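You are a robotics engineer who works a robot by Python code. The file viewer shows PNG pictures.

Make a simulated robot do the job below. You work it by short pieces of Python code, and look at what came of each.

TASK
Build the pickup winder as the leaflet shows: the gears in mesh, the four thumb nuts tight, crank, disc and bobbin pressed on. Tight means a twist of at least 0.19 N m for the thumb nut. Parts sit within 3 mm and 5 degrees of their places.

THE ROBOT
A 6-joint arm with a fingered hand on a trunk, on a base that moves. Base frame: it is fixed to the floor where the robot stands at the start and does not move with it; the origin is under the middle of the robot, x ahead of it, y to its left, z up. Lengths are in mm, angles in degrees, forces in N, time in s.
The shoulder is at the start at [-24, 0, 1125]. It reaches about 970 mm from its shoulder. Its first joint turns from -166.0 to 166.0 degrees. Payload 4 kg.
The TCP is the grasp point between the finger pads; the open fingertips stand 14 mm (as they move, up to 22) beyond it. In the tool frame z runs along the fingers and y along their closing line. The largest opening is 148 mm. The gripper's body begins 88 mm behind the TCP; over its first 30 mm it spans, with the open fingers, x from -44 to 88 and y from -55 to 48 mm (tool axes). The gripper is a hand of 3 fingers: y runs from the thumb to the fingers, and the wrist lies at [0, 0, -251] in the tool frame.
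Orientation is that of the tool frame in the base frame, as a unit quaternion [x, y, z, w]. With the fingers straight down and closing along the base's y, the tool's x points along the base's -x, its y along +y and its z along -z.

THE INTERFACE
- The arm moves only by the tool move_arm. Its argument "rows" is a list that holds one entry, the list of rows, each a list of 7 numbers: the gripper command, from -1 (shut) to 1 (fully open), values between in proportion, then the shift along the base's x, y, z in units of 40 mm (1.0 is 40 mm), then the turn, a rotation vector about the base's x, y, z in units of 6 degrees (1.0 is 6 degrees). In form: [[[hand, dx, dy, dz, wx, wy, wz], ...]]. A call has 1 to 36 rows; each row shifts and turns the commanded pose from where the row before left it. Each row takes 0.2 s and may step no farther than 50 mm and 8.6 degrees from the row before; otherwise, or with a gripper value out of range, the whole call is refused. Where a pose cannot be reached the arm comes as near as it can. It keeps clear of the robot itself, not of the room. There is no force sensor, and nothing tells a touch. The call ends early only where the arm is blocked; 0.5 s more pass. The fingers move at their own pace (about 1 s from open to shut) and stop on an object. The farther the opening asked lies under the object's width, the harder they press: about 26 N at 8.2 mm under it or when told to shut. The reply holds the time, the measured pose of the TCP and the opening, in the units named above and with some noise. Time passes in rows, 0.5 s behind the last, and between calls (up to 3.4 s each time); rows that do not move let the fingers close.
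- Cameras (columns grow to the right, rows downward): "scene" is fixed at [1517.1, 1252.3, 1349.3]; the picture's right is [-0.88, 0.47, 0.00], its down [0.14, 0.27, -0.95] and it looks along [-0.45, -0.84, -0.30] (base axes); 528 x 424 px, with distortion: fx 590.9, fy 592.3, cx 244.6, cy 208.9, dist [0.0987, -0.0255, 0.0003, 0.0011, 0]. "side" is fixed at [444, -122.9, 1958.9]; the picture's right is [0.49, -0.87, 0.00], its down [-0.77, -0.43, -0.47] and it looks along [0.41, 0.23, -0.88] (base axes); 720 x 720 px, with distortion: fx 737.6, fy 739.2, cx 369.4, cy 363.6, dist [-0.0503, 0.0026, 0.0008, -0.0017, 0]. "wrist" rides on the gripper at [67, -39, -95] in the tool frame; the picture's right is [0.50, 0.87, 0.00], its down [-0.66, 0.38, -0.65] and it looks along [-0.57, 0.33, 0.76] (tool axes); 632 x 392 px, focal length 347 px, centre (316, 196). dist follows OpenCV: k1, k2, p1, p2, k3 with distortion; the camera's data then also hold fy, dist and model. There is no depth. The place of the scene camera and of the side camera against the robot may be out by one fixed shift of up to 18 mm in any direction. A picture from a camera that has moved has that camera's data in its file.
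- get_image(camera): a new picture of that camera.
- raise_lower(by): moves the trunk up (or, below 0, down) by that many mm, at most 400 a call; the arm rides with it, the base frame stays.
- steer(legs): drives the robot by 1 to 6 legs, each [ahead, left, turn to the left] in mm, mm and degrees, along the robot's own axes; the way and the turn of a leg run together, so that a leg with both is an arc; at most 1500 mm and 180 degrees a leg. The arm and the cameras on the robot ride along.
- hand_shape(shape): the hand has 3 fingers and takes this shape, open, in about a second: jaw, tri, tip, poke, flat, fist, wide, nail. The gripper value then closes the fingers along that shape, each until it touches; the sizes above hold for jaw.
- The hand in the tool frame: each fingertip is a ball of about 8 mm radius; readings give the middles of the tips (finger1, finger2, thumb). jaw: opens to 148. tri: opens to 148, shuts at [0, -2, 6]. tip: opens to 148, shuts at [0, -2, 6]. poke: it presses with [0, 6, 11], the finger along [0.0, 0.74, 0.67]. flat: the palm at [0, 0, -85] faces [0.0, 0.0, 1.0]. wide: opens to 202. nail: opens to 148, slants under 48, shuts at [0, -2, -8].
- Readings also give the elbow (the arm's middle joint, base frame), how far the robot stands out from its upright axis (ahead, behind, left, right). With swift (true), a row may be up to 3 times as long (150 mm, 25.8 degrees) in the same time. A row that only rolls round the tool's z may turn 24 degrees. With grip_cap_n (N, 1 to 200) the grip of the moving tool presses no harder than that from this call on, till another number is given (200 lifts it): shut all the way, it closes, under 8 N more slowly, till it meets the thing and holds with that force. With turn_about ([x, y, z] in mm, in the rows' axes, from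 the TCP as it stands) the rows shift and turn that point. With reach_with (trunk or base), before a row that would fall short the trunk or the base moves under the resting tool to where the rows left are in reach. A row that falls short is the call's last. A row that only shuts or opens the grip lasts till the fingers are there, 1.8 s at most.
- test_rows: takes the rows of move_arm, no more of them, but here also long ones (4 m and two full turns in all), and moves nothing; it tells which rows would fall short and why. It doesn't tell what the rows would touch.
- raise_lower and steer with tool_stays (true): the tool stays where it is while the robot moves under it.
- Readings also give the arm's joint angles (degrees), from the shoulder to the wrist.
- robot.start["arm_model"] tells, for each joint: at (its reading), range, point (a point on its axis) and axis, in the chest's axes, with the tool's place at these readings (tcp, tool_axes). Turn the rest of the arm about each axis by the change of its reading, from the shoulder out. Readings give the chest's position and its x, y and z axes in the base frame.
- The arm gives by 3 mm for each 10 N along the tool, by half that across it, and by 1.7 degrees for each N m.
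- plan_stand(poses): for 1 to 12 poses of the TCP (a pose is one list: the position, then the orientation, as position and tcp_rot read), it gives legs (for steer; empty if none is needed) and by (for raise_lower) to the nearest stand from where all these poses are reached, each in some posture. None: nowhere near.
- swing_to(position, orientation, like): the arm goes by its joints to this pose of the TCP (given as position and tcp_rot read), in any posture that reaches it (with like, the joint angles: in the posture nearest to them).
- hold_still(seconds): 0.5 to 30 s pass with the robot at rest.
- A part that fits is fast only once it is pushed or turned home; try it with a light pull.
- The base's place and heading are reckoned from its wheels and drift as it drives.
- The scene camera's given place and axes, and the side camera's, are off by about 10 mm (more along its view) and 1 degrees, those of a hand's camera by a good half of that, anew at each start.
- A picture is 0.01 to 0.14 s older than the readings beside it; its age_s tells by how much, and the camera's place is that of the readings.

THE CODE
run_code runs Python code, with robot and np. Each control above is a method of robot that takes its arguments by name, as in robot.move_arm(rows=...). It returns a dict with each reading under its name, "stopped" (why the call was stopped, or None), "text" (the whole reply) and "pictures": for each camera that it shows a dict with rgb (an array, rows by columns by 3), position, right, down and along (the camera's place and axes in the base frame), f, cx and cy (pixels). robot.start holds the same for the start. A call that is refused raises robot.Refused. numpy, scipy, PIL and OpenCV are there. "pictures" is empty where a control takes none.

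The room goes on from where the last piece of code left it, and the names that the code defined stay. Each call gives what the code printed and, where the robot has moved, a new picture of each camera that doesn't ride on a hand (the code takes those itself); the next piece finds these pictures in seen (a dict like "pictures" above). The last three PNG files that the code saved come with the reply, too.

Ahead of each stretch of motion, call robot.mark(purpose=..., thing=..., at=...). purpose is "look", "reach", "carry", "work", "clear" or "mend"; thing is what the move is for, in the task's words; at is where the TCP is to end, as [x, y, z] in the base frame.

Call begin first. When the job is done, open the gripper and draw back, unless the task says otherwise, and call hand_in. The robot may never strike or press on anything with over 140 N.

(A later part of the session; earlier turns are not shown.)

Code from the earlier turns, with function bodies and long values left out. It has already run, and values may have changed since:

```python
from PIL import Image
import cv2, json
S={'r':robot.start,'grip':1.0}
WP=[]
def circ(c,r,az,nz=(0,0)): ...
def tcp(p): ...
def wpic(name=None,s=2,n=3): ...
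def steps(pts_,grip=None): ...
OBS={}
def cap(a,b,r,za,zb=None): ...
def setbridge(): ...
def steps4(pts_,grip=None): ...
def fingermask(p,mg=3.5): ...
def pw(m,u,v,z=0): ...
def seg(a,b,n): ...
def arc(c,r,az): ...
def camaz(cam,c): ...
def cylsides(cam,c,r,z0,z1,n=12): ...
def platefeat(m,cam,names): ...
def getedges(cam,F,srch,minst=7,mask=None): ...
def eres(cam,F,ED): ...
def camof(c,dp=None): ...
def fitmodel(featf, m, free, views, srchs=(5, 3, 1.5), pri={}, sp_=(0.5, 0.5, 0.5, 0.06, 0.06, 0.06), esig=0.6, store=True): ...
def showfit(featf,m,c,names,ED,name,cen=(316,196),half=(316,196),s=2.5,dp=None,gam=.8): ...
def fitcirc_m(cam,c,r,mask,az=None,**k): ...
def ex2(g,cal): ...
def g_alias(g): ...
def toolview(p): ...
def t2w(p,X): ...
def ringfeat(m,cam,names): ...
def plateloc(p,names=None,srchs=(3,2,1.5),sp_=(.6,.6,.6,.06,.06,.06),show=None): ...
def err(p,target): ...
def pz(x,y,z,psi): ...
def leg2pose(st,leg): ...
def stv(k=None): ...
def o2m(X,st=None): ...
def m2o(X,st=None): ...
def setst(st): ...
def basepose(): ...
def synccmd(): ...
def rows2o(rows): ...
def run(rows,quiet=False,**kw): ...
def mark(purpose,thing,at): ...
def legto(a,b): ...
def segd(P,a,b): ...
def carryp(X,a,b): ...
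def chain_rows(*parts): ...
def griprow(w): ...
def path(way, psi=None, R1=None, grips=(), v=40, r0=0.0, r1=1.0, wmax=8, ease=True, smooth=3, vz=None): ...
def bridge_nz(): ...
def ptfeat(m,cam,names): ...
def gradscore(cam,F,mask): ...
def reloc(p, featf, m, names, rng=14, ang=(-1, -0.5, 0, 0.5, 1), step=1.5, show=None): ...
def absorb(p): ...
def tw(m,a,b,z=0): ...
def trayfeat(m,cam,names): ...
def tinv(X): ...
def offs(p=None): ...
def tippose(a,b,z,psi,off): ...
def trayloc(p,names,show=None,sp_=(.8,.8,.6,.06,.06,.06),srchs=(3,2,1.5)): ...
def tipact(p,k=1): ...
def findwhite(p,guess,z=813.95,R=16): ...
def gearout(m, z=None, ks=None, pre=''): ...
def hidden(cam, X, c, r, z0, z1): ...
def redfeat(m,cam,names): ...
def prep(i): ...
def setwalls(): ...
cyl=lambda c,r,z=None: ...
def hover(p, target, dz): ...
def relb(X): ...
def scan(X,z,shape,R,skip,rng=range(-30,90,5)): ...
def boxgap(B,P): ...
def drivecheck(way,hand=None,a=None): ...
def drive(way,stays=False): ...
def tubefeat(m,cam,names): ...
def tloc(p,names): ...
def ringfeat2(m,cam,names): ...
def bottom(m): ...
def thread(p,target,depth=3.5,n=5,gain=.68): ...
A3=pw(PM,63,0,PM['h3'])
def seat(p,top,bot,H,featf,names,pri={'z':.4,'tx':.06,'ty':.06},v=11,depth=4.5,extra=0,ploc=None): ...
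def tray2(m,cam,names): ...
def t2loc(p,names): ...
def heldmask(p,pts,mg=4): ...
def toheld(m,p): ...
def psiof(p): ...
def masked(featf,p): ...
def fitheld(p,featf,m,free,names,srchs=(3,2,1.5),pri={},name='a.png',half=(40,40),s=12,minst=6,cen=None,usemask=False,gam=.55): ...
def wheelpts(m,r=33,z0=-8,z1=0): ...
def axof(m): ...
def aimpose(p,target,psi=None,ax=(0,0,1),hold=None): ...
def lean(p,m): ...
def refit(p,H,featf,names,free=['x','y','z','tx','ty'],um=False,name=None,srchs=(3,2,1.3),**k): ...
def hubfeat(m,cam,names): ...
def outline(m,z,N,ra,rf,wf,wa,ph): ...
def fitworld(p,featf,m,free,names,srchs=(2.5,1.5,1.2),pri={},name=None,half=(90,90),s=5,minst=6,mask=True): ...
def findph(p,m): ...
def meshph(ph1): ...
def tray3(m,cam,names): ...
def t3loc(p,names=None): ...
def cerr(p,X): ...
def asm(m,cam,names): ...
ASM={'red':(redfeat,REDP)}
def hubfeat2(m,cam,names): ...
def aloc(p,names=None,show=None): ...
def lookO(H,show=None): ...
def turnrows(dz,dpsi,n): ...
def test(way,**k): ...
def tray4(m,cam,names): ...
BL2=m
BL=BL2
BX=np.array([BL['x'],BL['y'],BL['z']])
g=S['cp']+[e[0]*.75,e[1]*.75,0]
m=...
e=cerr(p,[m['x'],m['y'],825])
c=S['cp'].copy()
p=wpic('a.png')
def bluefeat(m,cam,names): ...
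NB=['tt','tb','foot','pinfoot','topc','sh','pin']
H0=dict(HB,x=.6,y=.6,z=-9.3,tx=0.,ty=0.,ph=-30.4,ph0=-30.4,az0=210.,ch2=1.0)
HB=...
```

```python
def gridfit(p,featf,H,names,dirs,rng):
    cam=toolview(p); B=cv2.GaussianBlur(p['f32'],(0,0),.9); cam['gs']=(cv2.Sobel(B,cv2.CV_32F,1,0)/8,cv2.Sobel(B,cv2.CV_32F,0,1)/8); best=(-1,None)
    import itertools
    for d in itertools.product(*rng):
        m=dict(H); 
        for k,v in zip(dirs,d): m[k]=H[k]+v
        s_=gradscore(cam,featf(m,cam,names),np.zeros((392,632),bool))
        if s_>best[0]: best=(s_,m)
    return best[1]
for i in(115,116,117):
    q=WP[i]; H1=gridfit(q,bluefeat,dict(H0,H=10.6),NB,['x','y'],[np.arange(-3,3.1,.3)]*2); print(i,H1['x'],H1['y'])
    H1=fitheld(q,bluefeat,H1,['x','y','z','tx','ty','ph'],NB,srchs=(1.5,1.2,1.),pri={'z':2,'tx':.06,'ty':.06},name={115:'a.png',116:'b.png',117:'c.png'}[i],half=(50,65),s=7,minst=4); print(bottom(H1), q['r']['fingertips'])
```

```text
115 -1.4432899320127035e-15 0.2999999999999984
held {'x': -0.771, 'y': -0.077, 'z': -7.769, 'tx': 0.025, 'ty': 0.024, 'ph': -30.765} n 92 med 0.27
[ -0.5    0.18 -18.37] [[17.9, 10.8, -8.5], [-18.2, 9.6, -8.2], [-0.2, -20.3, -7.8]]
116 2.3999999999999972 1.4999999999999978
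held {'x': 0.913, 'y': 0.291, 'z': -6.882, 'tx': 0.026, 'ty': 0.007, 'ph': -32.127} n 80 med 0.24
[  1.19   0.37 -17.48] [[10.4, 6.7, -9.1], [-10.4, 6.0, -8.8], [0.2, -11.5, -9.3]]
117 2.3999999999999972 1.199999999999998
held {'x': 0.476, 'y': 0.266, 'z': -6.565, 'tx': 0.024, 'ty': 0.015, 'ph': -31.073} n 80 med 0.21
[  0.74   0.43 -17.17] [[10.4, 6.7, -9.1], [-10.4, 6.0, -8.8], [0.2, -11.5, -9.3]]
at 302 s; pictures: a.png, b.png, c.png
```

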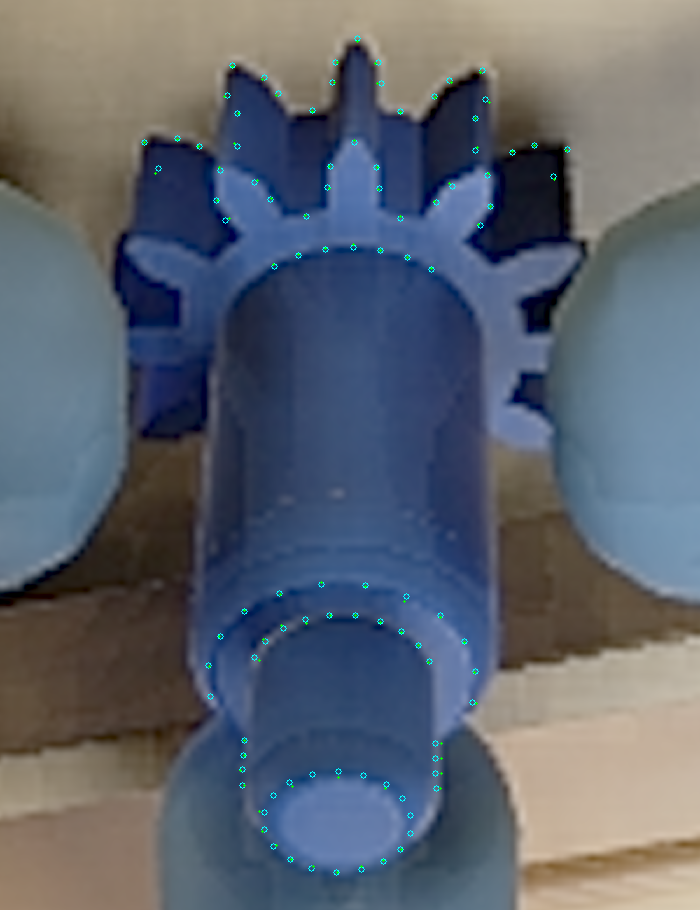

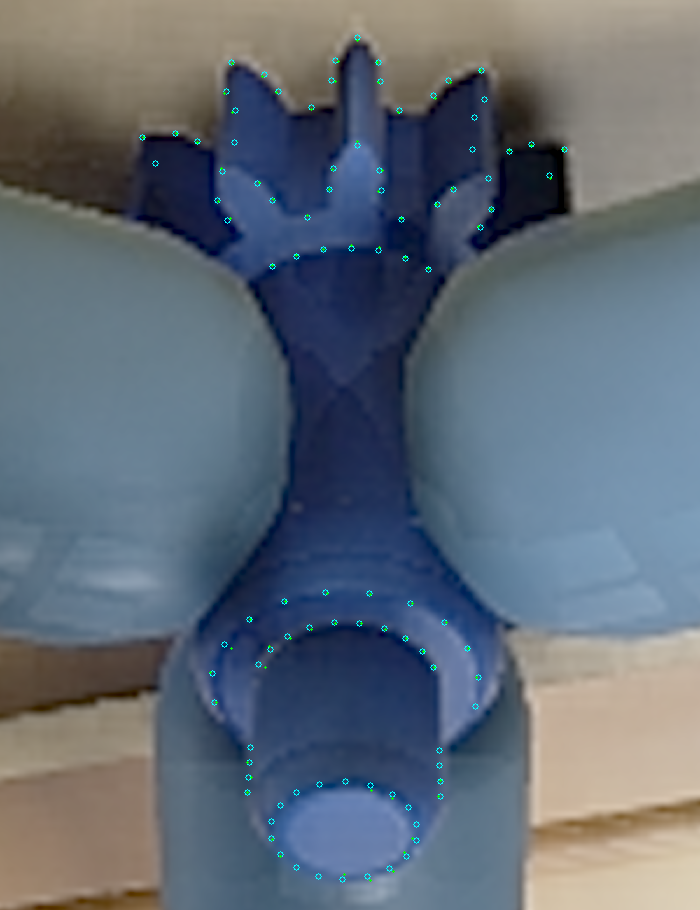

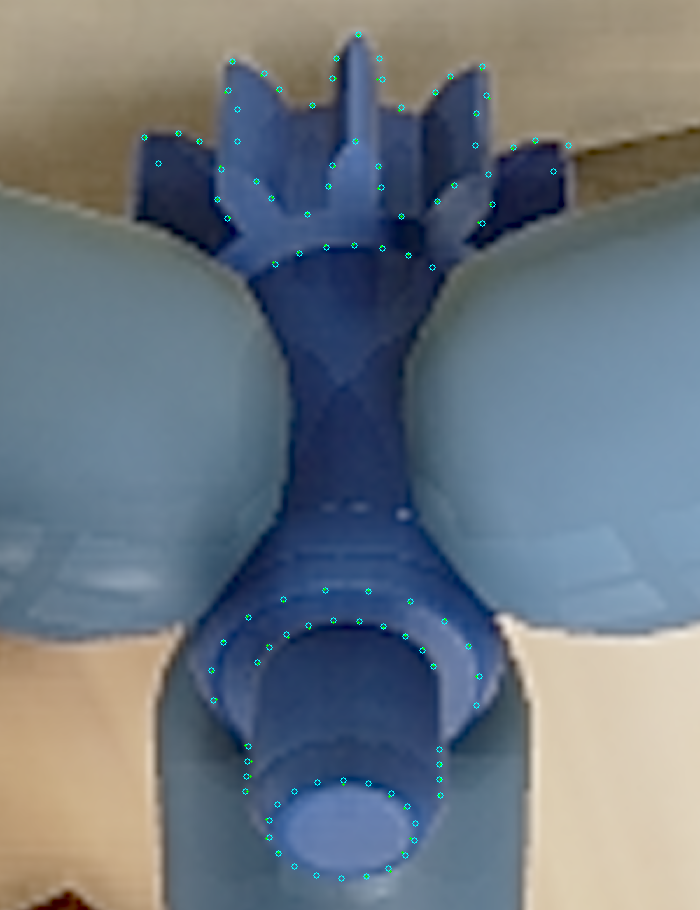

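```python
def fcen(q):
    f=np.array(q['r']['fingertips'])[:,:2]; A=2*(f[1:]-f[0]); b=(f[1:]**2).sum(1)-(f[0]**2).sum(); c=np.linalg.solve(A,b); return np.array([-c[0],c[1]]),np.linalg.norm(f[0]-c)
for i in range(70,118):
    q=WP[i]
    if q['r']['width']<18: print(i,q['r']['shape'],q['r']['width'],fcen(q)[0].round(2),round(fcen(q)[1],2),np.array(q['r']['fingertips'])[:,2])
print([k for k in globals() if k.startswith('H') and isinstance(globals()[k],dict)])
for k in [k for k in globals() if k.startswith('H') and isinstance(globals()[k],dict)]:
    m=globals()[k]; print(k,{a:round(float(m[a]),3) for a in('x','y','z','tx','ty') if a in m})
```

```text
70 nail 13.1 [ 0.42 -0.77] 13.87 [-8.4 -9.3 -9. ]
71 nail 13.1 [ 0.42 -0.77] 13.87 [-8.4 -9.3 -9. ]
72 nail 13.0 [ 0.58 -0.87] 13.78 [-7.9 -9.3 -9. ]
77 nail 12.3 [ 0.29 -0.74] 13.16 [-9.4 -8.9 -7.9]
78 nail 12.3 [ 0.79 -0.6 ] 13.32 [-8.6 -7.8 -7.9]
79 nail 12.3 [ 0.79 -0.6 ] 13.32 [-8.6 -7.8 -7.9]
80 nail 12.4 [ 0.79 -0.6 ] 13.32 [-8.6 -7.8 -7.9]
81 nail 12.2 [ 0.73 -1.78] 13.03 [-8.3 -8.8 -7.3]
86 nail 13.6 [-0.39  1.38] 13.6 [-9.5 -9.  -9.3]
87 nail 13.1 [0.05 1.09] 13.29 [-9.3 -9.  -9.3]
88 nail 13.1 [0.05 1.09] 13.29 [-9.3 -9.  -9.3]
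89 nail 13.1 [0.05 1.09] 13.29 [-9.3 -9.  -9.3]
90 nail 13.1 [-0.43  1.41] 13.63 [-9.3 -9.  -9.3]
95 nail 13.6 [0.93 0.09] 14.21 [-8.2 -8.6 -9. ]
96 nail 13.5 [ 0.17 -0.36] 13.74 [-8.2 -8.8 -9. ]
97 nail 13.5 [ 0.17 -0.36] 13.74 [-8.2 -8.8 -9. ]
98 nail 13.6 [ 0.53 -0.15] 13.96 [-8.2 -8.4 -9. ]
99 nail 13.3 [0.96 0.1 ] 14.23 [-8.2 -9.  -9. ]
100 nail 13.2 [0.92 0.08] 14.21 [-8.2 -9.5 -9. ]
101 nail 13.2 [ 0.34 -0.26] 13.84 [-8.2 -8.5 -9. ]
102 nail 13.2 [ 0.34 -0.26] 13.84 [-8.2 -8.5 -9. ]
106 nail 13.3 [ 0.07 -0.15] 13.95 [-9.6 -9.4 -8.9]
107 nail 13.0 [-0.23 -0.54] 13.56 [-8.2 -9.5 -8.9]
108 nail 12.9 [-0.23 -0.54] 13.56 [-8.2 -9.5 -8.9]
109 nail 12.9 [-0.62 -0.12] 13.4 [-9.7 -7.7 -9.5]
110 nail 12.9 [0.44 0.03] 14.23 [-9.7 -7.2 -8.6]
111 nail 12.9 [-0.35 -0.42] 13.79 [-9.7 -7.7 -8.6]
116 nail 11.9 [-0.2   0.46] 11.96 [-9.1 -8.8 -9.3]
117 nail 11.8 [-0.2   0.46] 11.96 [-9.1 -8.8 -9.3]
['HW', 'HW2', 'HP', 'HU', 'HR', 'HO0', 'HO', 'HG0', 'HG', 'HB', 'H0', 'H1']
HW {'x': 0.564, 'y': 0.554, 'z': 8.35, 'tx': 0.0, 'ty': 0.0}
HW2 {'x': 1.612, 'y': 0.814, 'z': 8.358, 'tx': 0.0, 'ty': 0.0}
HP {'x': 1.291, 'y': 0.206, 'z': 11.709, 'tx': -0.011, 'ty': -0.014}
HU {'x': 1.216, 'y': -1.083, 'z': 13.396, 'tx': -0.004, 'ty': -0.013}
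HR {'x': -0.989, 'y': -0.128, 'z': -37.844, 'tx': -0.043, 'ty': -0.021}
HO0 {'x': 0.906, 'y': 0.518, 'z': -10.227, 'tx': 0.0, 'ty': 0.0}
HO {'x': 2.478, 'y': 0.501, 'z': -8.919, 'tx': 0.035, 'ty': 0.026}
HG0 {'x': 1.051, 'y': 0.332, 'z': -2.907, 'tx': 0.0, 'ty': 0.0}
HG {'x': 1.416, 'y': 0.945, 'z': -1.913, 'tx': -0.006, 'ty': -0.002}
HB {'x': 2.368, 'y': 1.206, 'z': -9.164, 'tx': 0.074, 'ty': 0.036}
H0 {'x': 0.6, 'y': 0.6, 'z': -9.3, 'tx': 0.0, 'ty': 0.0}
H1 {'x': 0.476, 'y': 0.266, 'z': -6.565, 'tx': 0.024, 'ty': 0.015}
at 302 s; pictures: none, as the robot has not moved
```

```python
def bw(m,cam,names):
    F={}
    for n in names:
        if n.startswith('B.'):
            mm=dict(m); mm['az0']=camaz(cam,np.array([m['x'],m['y'],m['z']]))[0] if 0 else m['azs'][cam['id']] if 'id' in cam else 260.
            F[n]=(bluefeat if n[2:] not in('teeth','shaft') else redfeat)(mm,cam,[n[2:]])[n[2:]]
        else: F.update(tray3(m,cam,[n]))
    return F
print(camof(115).keys())
```

```text
dict_keys(['position', 'right', 'down', 'along', 'f', 'cx', 'cy', 'age_s', 'rgb', 'f32', 'r', 'stand', 'id', 'raw', 'g', 'mask'])
at 302 s; pictures: none, as the robot has not moved
```

```python
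AZS={i:camaz(camof(i),BX)[0] for i in(113,114,115)}; print(AZS)
def bw(m,cam,names):
    F={}
    for n in names:
        if n.startswith('B.'): F[n]=(bluefeat if n[2:] not in('teeth','shaft') else redfeat)(dict(m,az0=AZS[cam['id']]),cam,[n[2:]])[n[2:]]
        else: F.update(tray3(m,cam,[n]))
    return F
BB=['B.'+n for n in['tt','tb','foot','pinfoot','topc','sh','pin','shaft']]
m=dict(BL,H=10.4,ch2=.95,ch=1.2,ph0=BL['ph'])
V={113:['iL','oL','iN','oN','c:s','c:b','nut4']+BB,114:['iL','oL','d:o','d:i','d:s','d:b','nut4']+BB,115:['iL','oL','d:s','d:b','d:i','nut4','c:i']+BB}
m,ED,dps=fitmodel(bw,m,['x','y','z','ph','H','h1','h2','rs','rp','ch','ch2','ra','rf'],V,srchs=(2,1.5,1.2),pri={'z':.7,'H':.7},sp_=(.9,.9,.7,.06,.06,.06))
print({k:round(float(v),2) for k,v in m.items()}); BL3=m
showfit(bw,m,115,V[115],ED[115],'a.png',s=2.2); print(tcp(WP[115])[0])
_,ED,_=fitmodel(bw,m,[],{116:['iL','oL','d:s','d:b','d:i','nut4'],117:['iL','oL','d:o','d:i','d:s','d:b','nut4']},srchs=(2,1.5,1.2),sp_=(.9,.9,.7,.06,.06,.06)); print(tcp(WP[116])[0])
for i in(115,116,117):
    q=WP[i]; Hm=dict(toheld(BL3,WP[115 if i==115 else 116]),ph0=-30.4,az0=210.); print(i,'prior',{k:round(float(Hm[k]),2) for k in('x','y','z','ph')})
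    H1=gridfit(q,bluefeat,Hm,NB,['x','y'],[np.arange(-3,3.1,.3)]*2)
    H1=fitheld(q,bluefeat,H1,['x','y','z','tx','ty','ph'],NB,srchs=(1.5,1.2,1.),pri={'z':1,'tx':.06,'ty':.06},name='c.png',half=(50,65),s=7,minst=4); print(bottom(H1))
```

```text
{113: np.float64(-146.87084474590455), 114: np.float64(-102.77474331282762), 115: np.float64(-100.49155426394053)}
113 n 219 med 0.17 dp [-0.27  0.18 -0.97 -0.    0.05 -0.01]
114 n 248 med 0.21 dp [-1.32 -0.31 -0.51 -0.02  0.02  0.03]
115 n 177 med 0.24 dp [-1.08 -0.56  0.06 -0.04  0.    0.04]
{'x': 974.27, 'y': 17.64, 'z': 815.38, 'N': 12.0, 'ra': 14.0, 'rf': 9.71, 'wf': 1.57, 'wa': 0.97, 'ph': 19.16, 'rs': 7.33, 'h1': 25.17, 'h2': 33.89, 'rp': 4.44, 'ch': 1.16, 'H': 9.74, 'ch2': 0.75, 'ph0': 19.07}
[974.34  16.74 825.68]
116 n 66 med 0.19 dp [-1.1  -0.18  0.04 -0.01  0.01  0.01]
117 n 58 med 0.33 dp [ 0.64  0.25 -0.53 -0.02 -0.03  0.02]
[973.62  17.09 825.65]
115 prior {'x': 0.6, 'y': 0.66, 'z': -10.3, 'ph': -30.99}
held {'x': 0.462, 'y': 0.597, 'z': -10.062, 'tx': -0.008, 'ty': 0.004, 'ph': -30.812} n 96 med 0.22
[  0.39   0.64 -19.81]
116 prior {'x': 0.78, 'y': -0.13, 'z': -10.27, 'ph': -30.96}
held {'x': 2.529, 'y': 1.202, 'z': -9.793, 'tx': -0.013, 'ty': -0.012, 'ph': -32.066} n 85 med 0.20
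[  2.4    1.08 -19.54]
117 prior {'x': 0.78, 'y': -0.13, 'z': -10.27, 'ph': -30.96}
held {'x': 2.624, 'y': 1.349, 'z': -10.213, 'tx': -0.018, 'ty': -0.013, 'ph': -31.41} n 89 med 0.22
[  2.44   1.22 -19.96]
at 302 s; pictures: a.png, c.png
```

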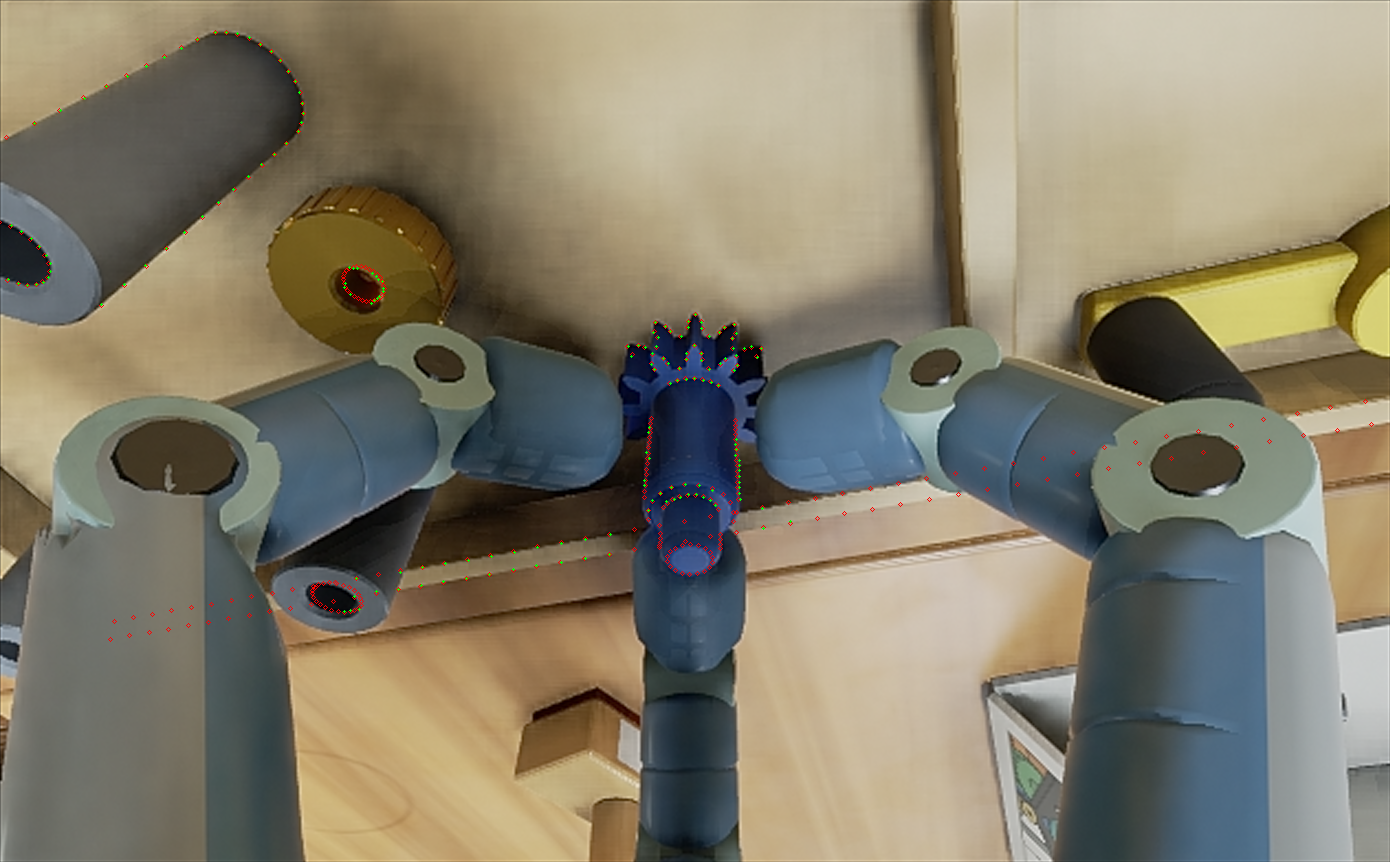

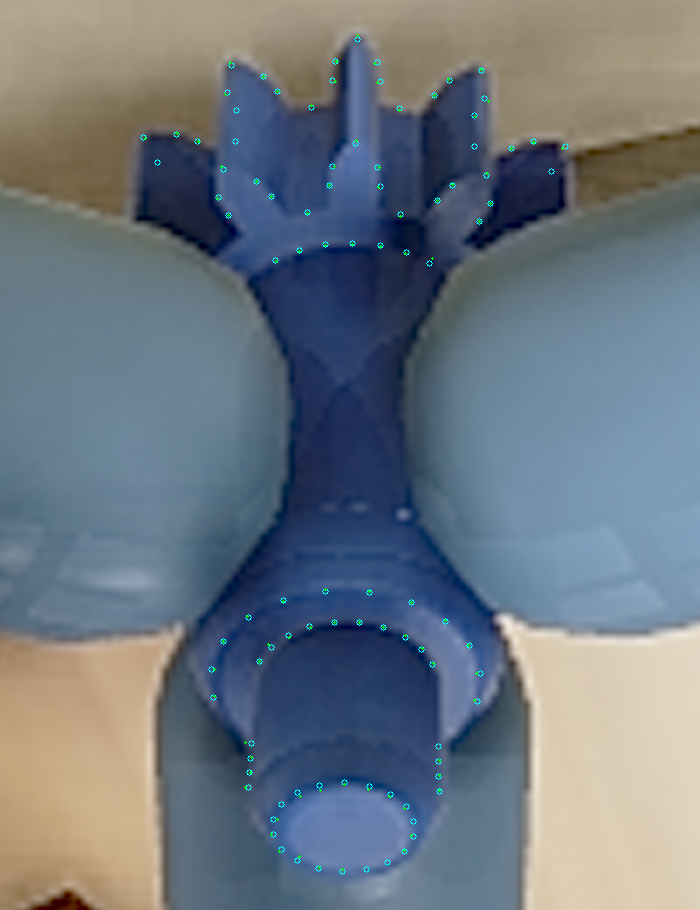

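```python
HB=H1; BL=BL3; HOLD=bottom(HB); OBS.pop('blue',None)
want=meshph(ASM['gr'][1]['ph']); ps=(want-HB['ph'])%30; ps+=30*np.round((60-ps)/30); print('want',want,'psi',ps)
b=basepose(); way=[(338,-567,70),(200,-130,55)]
hand=carryp(np.array([575,305,935.]),np.array(way[-1],float),b); print(hand); drivecheck(way,hand=hand)
```

```text
want 5.7875378037801966 psi 67.19764585812604
[882.83 -35.96 935.  ]
legs [[-34.0, 524.0, -23.0], [325.0, 325.0, -15.0]] box gaps bin/cart/table [[108, 33, 370], [-65, 92, 49]] round cart 287 | hand-leaflet 160 hand ends [575. 305. 935.] min y -619
at 302 s; pictures: none, as the robot has not moved
```

```python
c=S['cp'].copy()
run(path([[c[0]-8,c[1]-4,900],hand],psi=ps+38.3,v=40,r0=.15))
drive(way)
p=wpic('a.png')
```

```text
t 304.7 pos [893.0, -35.8, 934.8] yaw/tilt [104.95   0.18  -0.14] w 11.4 j [5.2, 38.5, 0.0, 79.9, 0.7, 53.8, -107.8] base [865.3, -610.1, 93.0]  
legs [[-34.0, 524.0, -23.0], [325.0, 325.0, -15.0]] box gaps bin/cart/table [[108, 33, 370], [-65, 92, 49]] round cart 287 | hand-leaflet 161 hand ends [575. 305. 935.] min y -619
t 313.1 pos [577.5, 310.6, 935.0] yaw/tilt [67.25  0.13 -0.19] w 11.2 j [5.3, 38.5, 0.0, 79.8, 0.7, 53.9, -107.8] base [204.4, -127.4, 55.1]  
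base [ 194.7  -130.29   55.39] cp [565.59 309.58 935.  ] psi cmd [67.54 -0.    0.  ]
pic 118 tcp [564.39 308.91 934.96] cmd [565.59 309.58 935.  ]
at 313 s; pictures: scene, side, a.png
```

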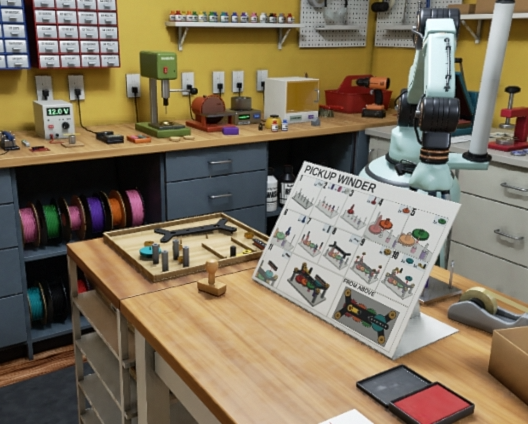

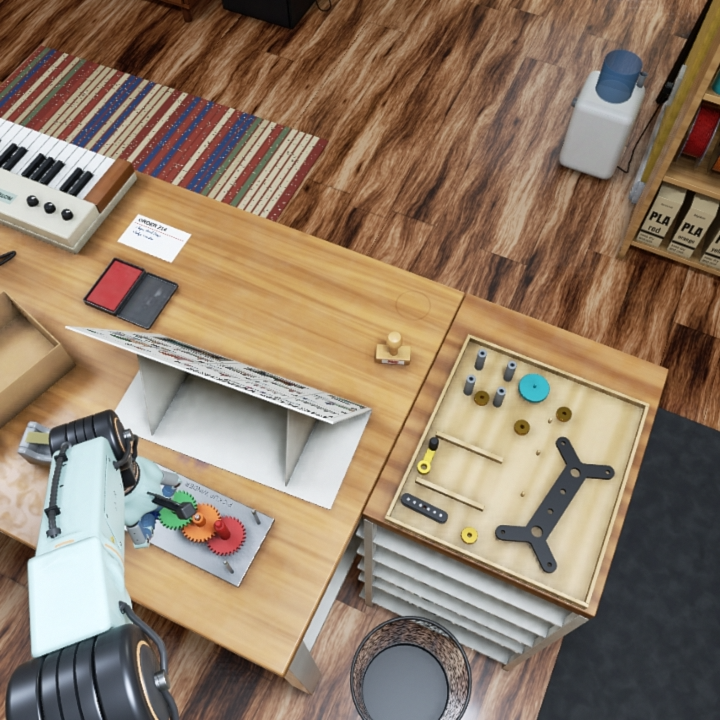

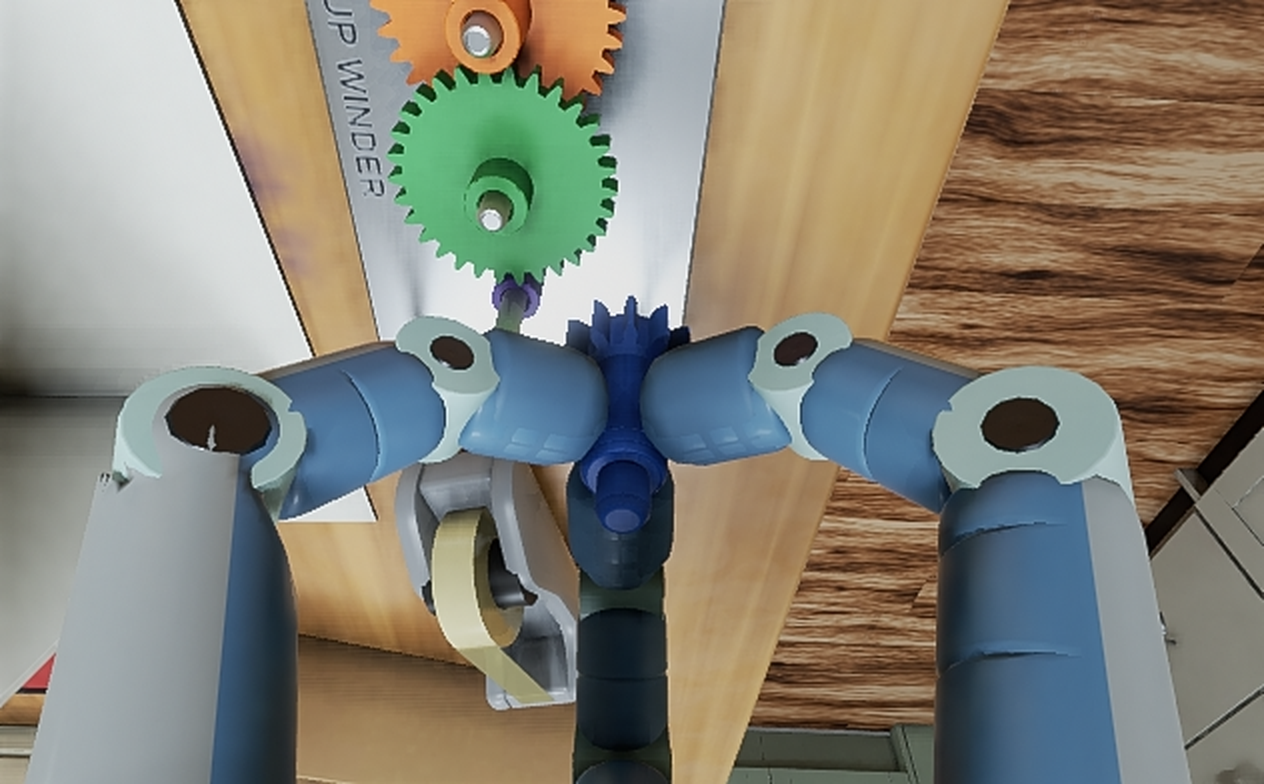

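```python
def lookB(H,p=None,name='b.png',grid=False):
    p=p or wpic()
    if grid: H=gridfit(p,bluefeat,H,NB,['x','y','tx','ty'],[np.arange(-1.2,1.3,.4)]*2+[np.arange(-.06,.061,.02)]*2)
    m=fitheld(p,bluefeat,H,['x','y','z','tx','ty','ph'],NB,srchs=(2,1.4,1.),pri={'z':.35,'tx':.06,'ty':.06},name=name,half=(50,65),s=7,minst=4)
    heldmask(p,np.vstack([wheelpts(m,15,-10,0),wheelpts(m,8,0,34)])); print('bottom',bottom(m),'lean',lean(p,m),'psi',round(psiof(p),2)); return p,m
p,HB=lookB(HB,p,grid=True); HOLD=bottom(HB)
AN3=['eN','eF','eL','eR','a1t','a2t','or.teeth','gr.teeth','gr.foot','gr.top']
reloc(p,asm,{},AN3,rng=10,show='a.png'); S['cp']=tcp(p)[0]
g=fitworld(p,hubfeat,ASM['gr'][1],['x','y','z','ph'],['teeth','foot','top']); print(meshph(g['ph']))
```

```text
held {'x': 2.952, 'y': 0.928, 'z': -10.226, 'tx': -0.004, 'ty': -0.007, 'ph': -34.938} n 85 med 0.22
bottom [  2.92   0.86 -19.97] lean [-0.55  0.28] psi 67.52
118 n 335 med 0.28 dp [-0.47  0.16  0.01  0.02  0.09 -0.48]
118 n 329 med 0.25 dp [-0.04  0.01 -0.01  0.02  0.08 -0.01]
st [-15.79   5.71   0.81] base [ 190.47 -130.12   55.91] tcp [555.97 312.48 935.  ] cmd [557.33 313.12 935.  ]
fit {'x': 592.22, 'y': 315.21, 'z': 845.66, 'ph': 16.39} n 206 med 0.15
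5.256217428970558
at 313 s; pictures: b.png, a.png
```

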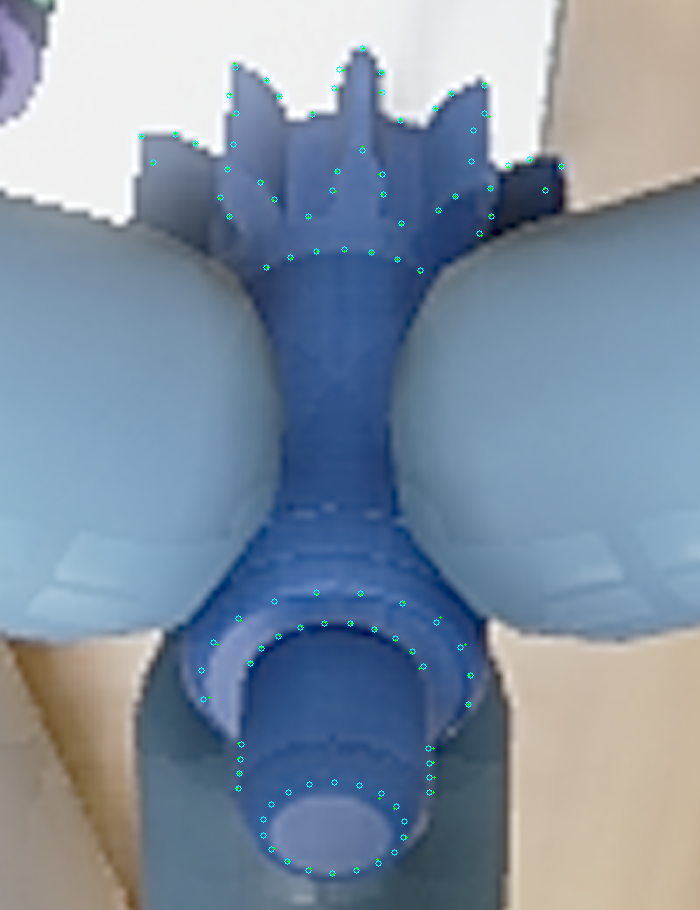

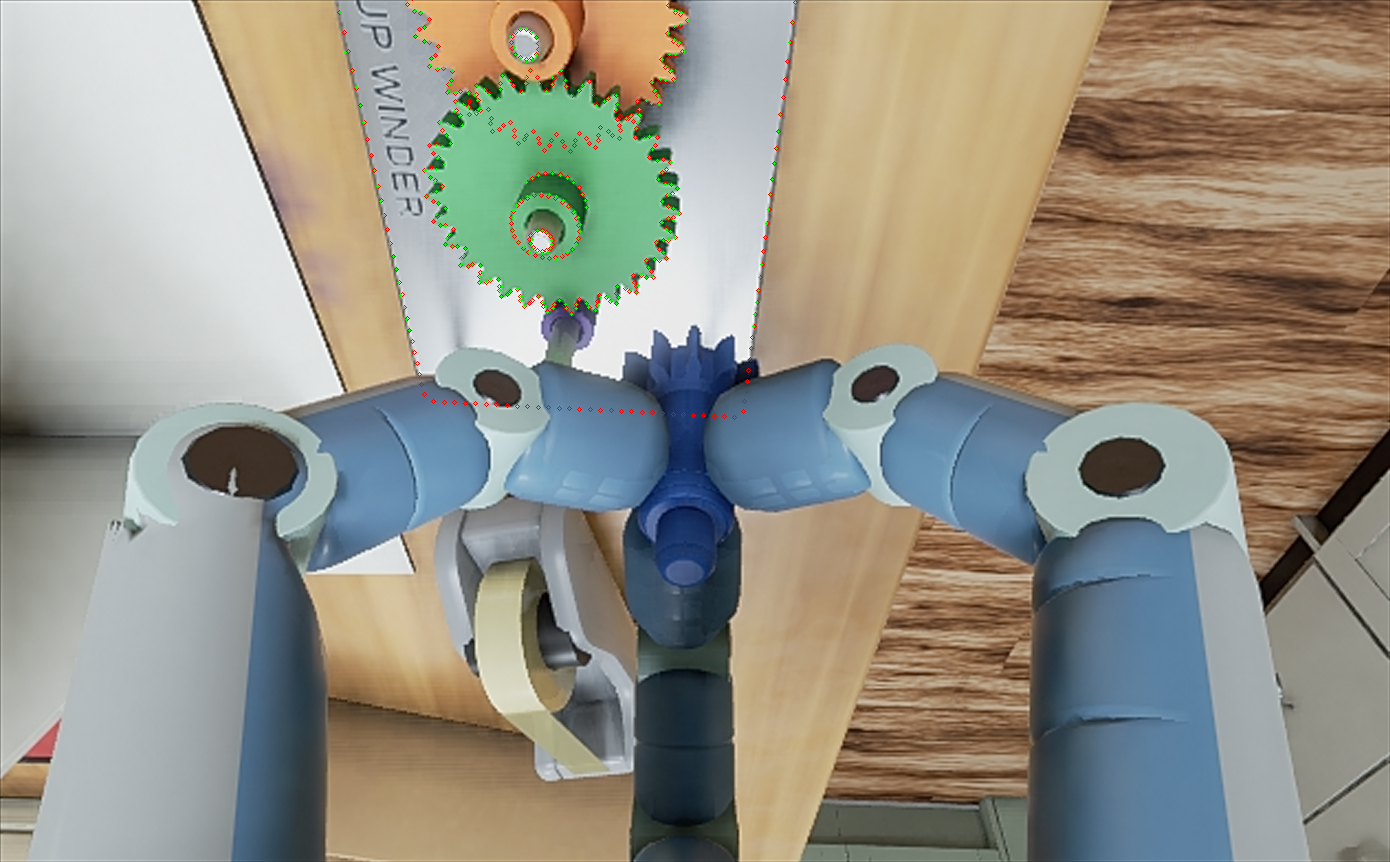

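```python
ASM['gr'][1]['ph']=g['ph']; want=meshph(g['ph']); ps=(want-HB['ph'])%30; ps+=30*np.round((65-ps)/30); print(ps)
cp,R1=aimpose(p,A3+[0,0,4.5],ps,axof(HB)); print(cp)
run(path([[cp[0]-4,cp[1]-6,915],cp+[0,0,8],cp],R1=R1,v=26))
p,HB=lookB(HB); HOLD=bottom(HB); AN3=['eN','eF','eL','eR','a1t','a2t','gr.teeth','gr.foot','gr.top','sNLs','sFLs','sNLt','sFLt','sNLb','sFLb']; aloc(p,AN3,show='a.png'); e=err(p,A3); print('phase',(HB['ph']+psiof(p))%30,want)
```

```text
70.19455749461702
[588.53 353.29 891.15]
t 314.3 pos [610.9, 352.5, 892.0] yaw/tilt [69.38  0.41  0.42] w 11.2 j [5.4, 50.7, 0.0, 63.2, 1.4, 58.6, -110.4] base [204.3, -127.2, 55.1]  
pic 119 tcp [589.54 354.54 891.15] cmd [588.53 353.29 891.15]
held {'x': 2.891, 'y': 0.941, 'z': -10.236, 'tx': -0.008, 'ty': -0.007, 'ph': -34.767} n 80 med 0.18
bottom [  2.81   0.87 -19.98] lean [0.17 0.29] psi 70.19
119 n 228 med 0.31 dp [ 0.59 -0.53  0.17 -0.02  0.05  0.02]
tcp [590.02 353.98 891.3 ] to go [-1.4  -0.57 -4.63]
phase 5.4436954015212535 5.256217428970558
at 314 s; pictures: scene, side, b.png, a.png
```

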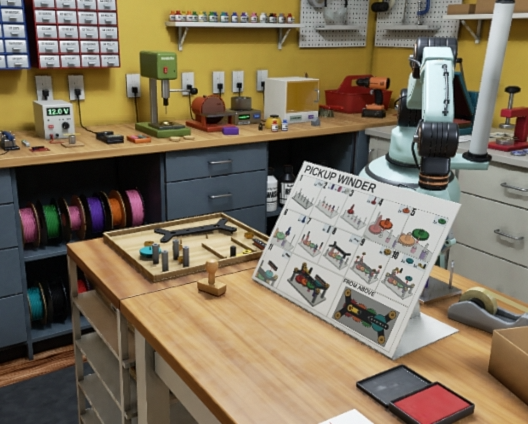

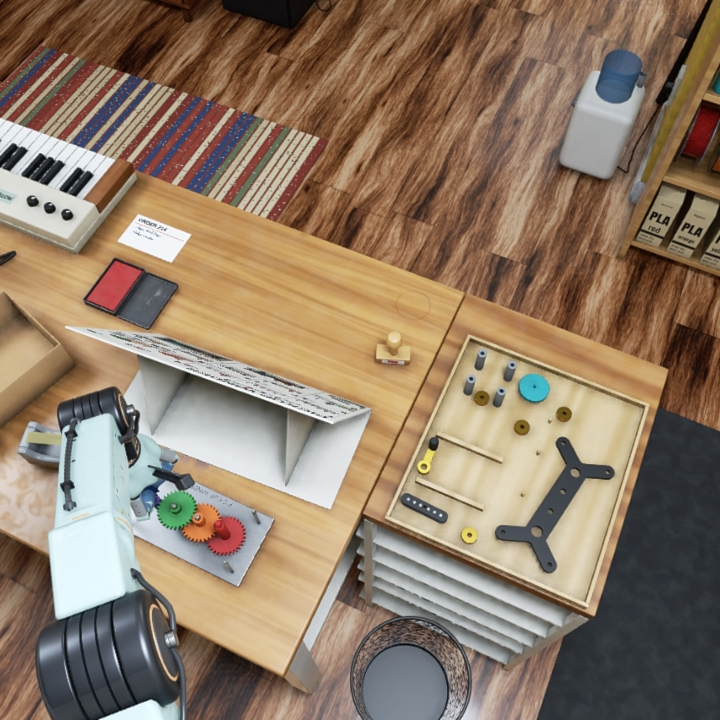

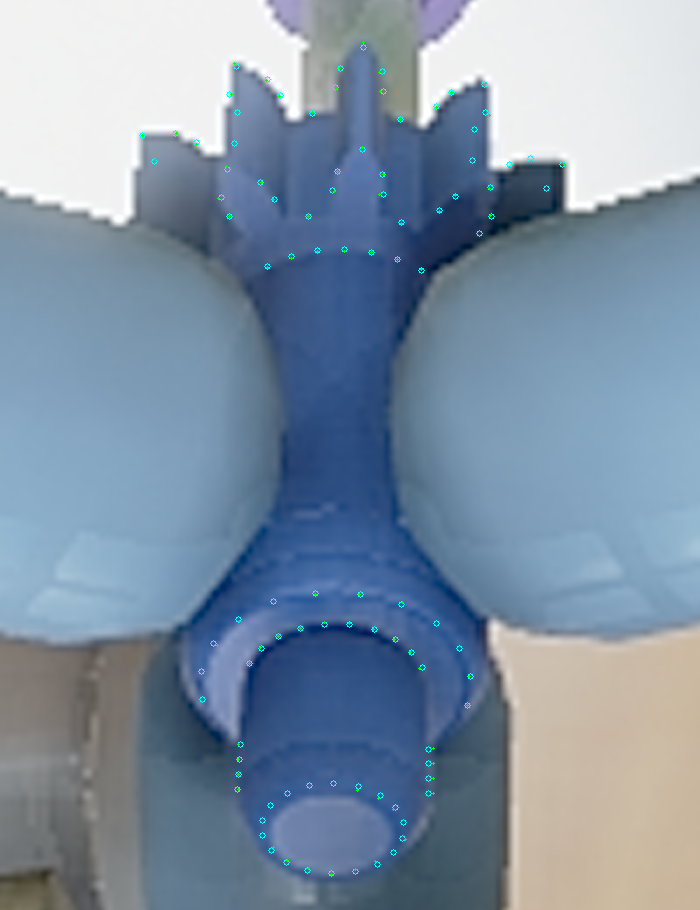

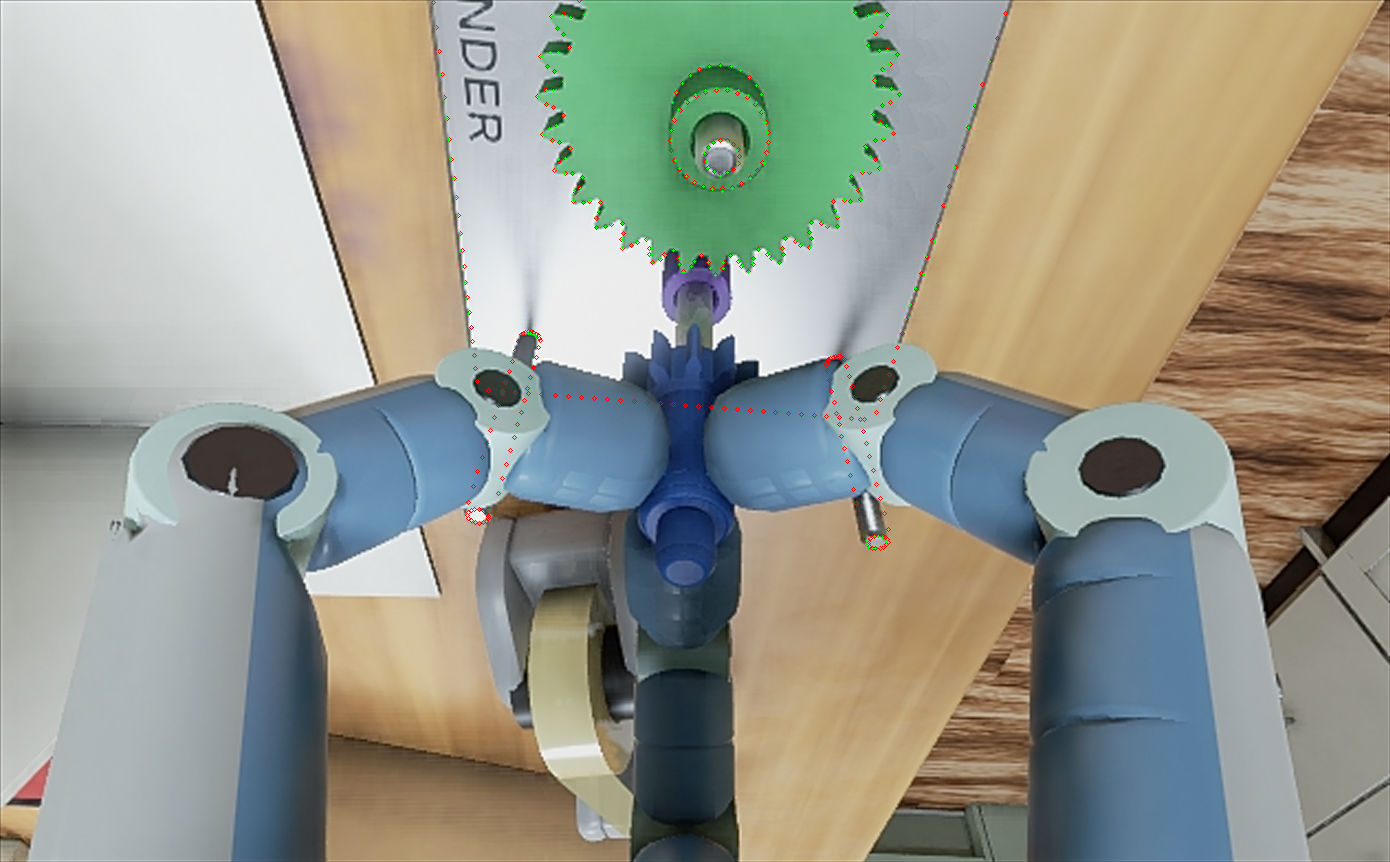

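```python
thread(p,A3,depth=5,n=5,gain=.65)
Hb=HB; p,HB=lookB(HB); HOLD=bottom(HB); aloc(p,AN3); e=err(p,A3); print('phase',(HB['ph']+psiof(p))%30,want,'moved',bottom(HB)-bottom(Hb),'off',offs(p))
```

```text
t 315.6 pos [608.7, 349.5, 884.2] yaw/tilt [69.22  0.54  0.23] w 12.3 j [5.4, 50.9, 0.0, 64.2, 1.5, 57.2, -110.4] base [204.3, -127.2, 55.1]  
pic 120 tcp [587.95 353.01 884.06] cmd [587.62 352.92 881.52]
held {'x': 3.436, 'y': 1.478, 'z': -9.843, 'tx': -0.002, 'ty': -0.007, 'ph': -34.776} n 79 med 0.18
bottom [  3.42   1.41 -19.59] lean [-0.06 -0.29] psi 70.13
120 n 213 med 0.30 dp [ 0.5  -0.37  0.14  0.01  0.03  0.04]
tcp [588.33 352.65 884.22] to go [ 0.55 -0.08  2.03]
phase 5.391695996174995 5.256217428970558 moved [0.61 0.54 0.39] off [ 0.71 -0.27  2.7 ]
at 316 s; pictures: scene, side, b.png
```

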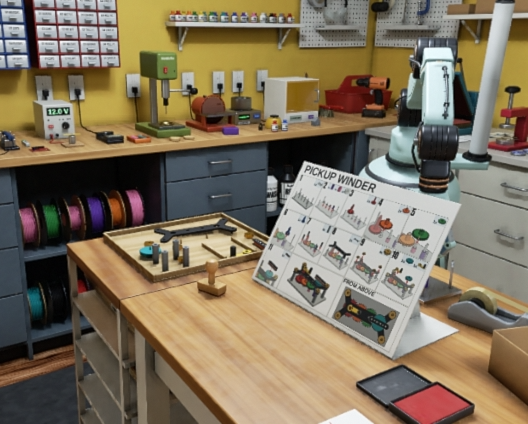

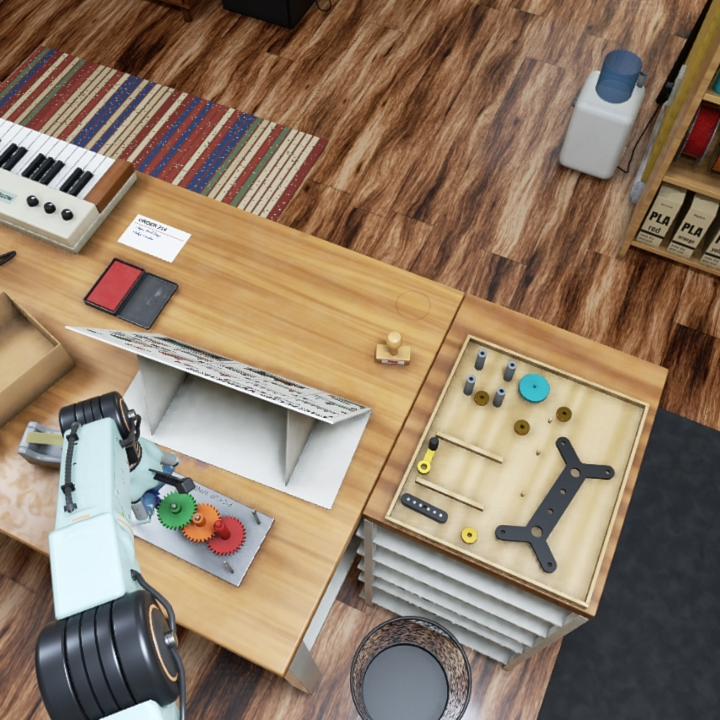

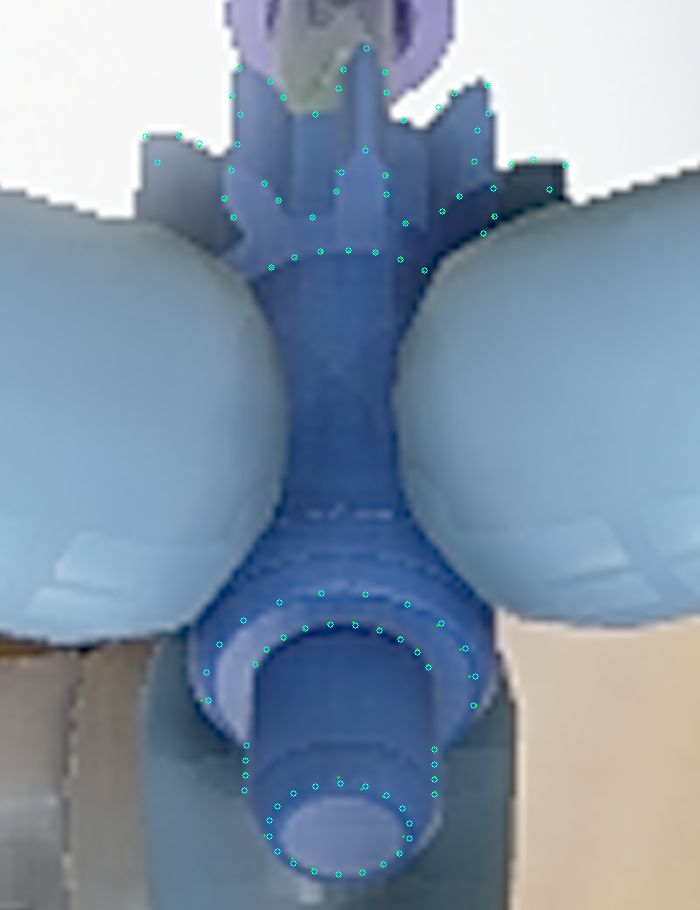

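```python
c=S['cp'].copy(); run(steps([c+[.4,.55,1.0],c+[.45,.7,.2]]))
p,HB=lookB(Hb); HOLD=bottom(HB); aloc(p,AN3); e=err(p,A3); print('phase',(HB['ph']+psiof(p))%30,want,'moved',bottom(HB)-bottom(Hb),'off',offs(p))
```

```text
t 316.2 pos [609.2, 352.5, 882.7] yaw/tilt [69.22  0.54  0.23] w 12.5 j [5.3, 51.1, 0.0, 64.0, 1.4, 57.1, -110.2] base [204.4, -127.2, 55.1]  
pic 121 tcp [588.37 354.55 882.26] cmd [588.07 353.62 881.72]
held {'x': 3.774, 'y': 1.187, 'z': -9.913, 'tx': 0.014, 'ty': -0.017, 'ph': -35.974} n 67 med 0.25
bottom [  3.91   1.03 -19.66] lean [-0.95 -0.93] psi 70.1
121 n 219 med 0.34 dp [-0.24 -0.56  0.13  0.    0.03  0.03]
tcp [588.04 353.98 882.4 ] to go [ 0.29 -1.73  3.92]
phase 4.154888622723121 5.256217428970558 moved [1.1  0.15 0.32] off [-0.03  0.36  0.68]
at 316 s; pictures: scene, side, b.png
```

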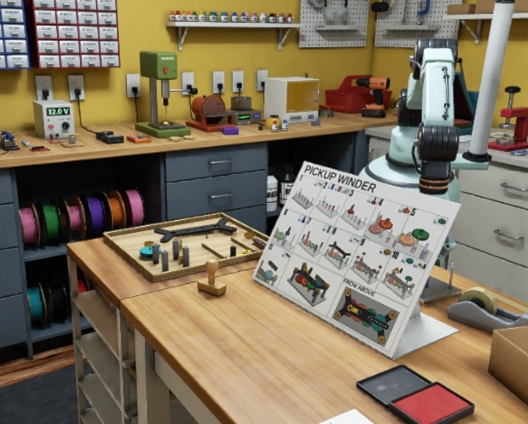

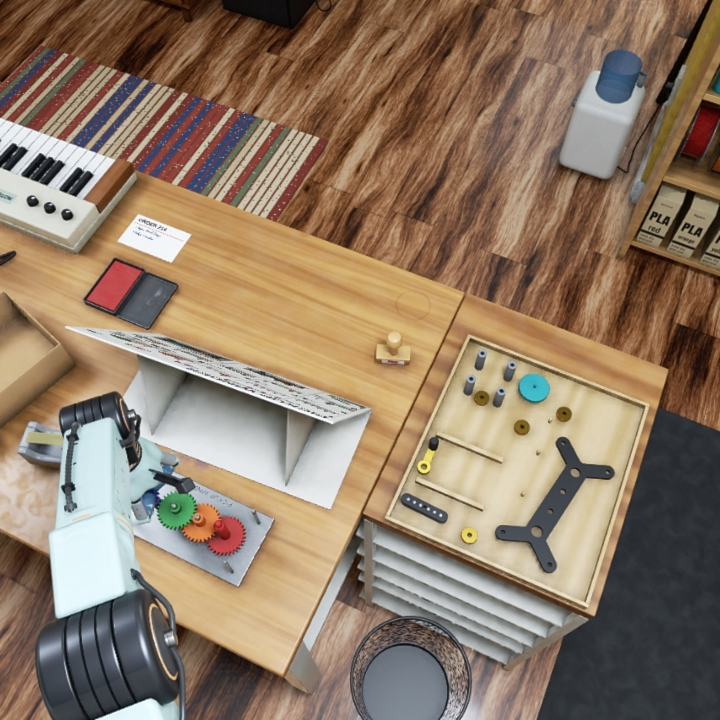

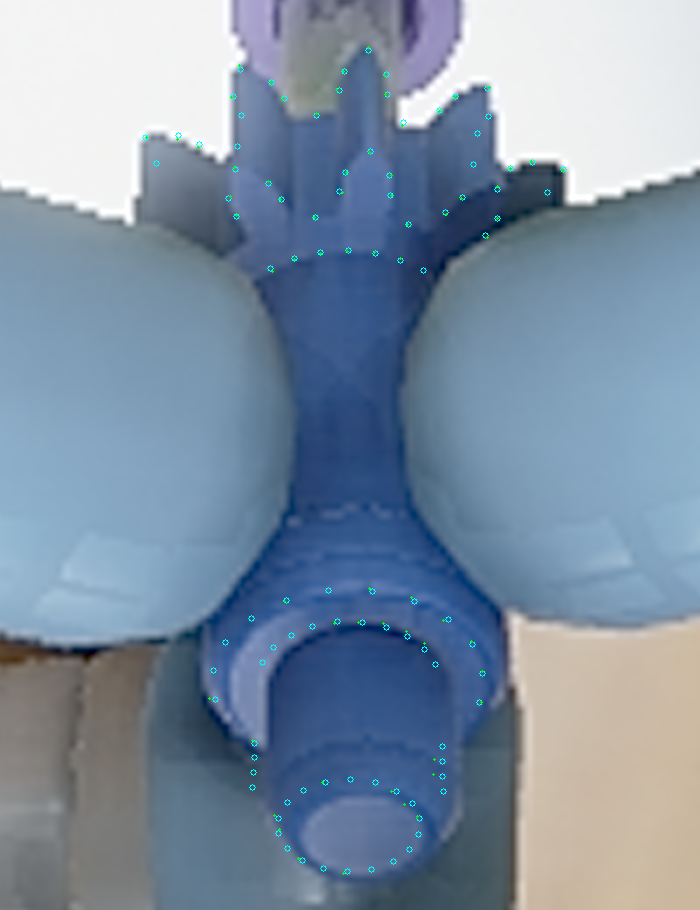

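```python
H2=dict(HB); H2['x']-=1.45; H2['y']-=.8; H2['z']+=2.2
p,H2=lookB(H2,p,grid=True); HOLD=bottom(H2); e=err(p,A3)
Image.fromarray(p['rgb']).resize((1264,784),Image.LANCZOS).save('a.png')
```

```text
held {'x': 2.55, 'y': 0.54, 'z': -7.97, 'tx': 0.039, 'ty': -0.034, 'ph': -36.648} n 82 med 0.22
bottom [  2.93   0.21 -17.71] lean [-2.34 -1.95] psi 70.13
tcp [588.04 353.98 882.4 ] to go [-0.16 -0.52  1.99]
at 316 s; pictures: b.png, a.png
```

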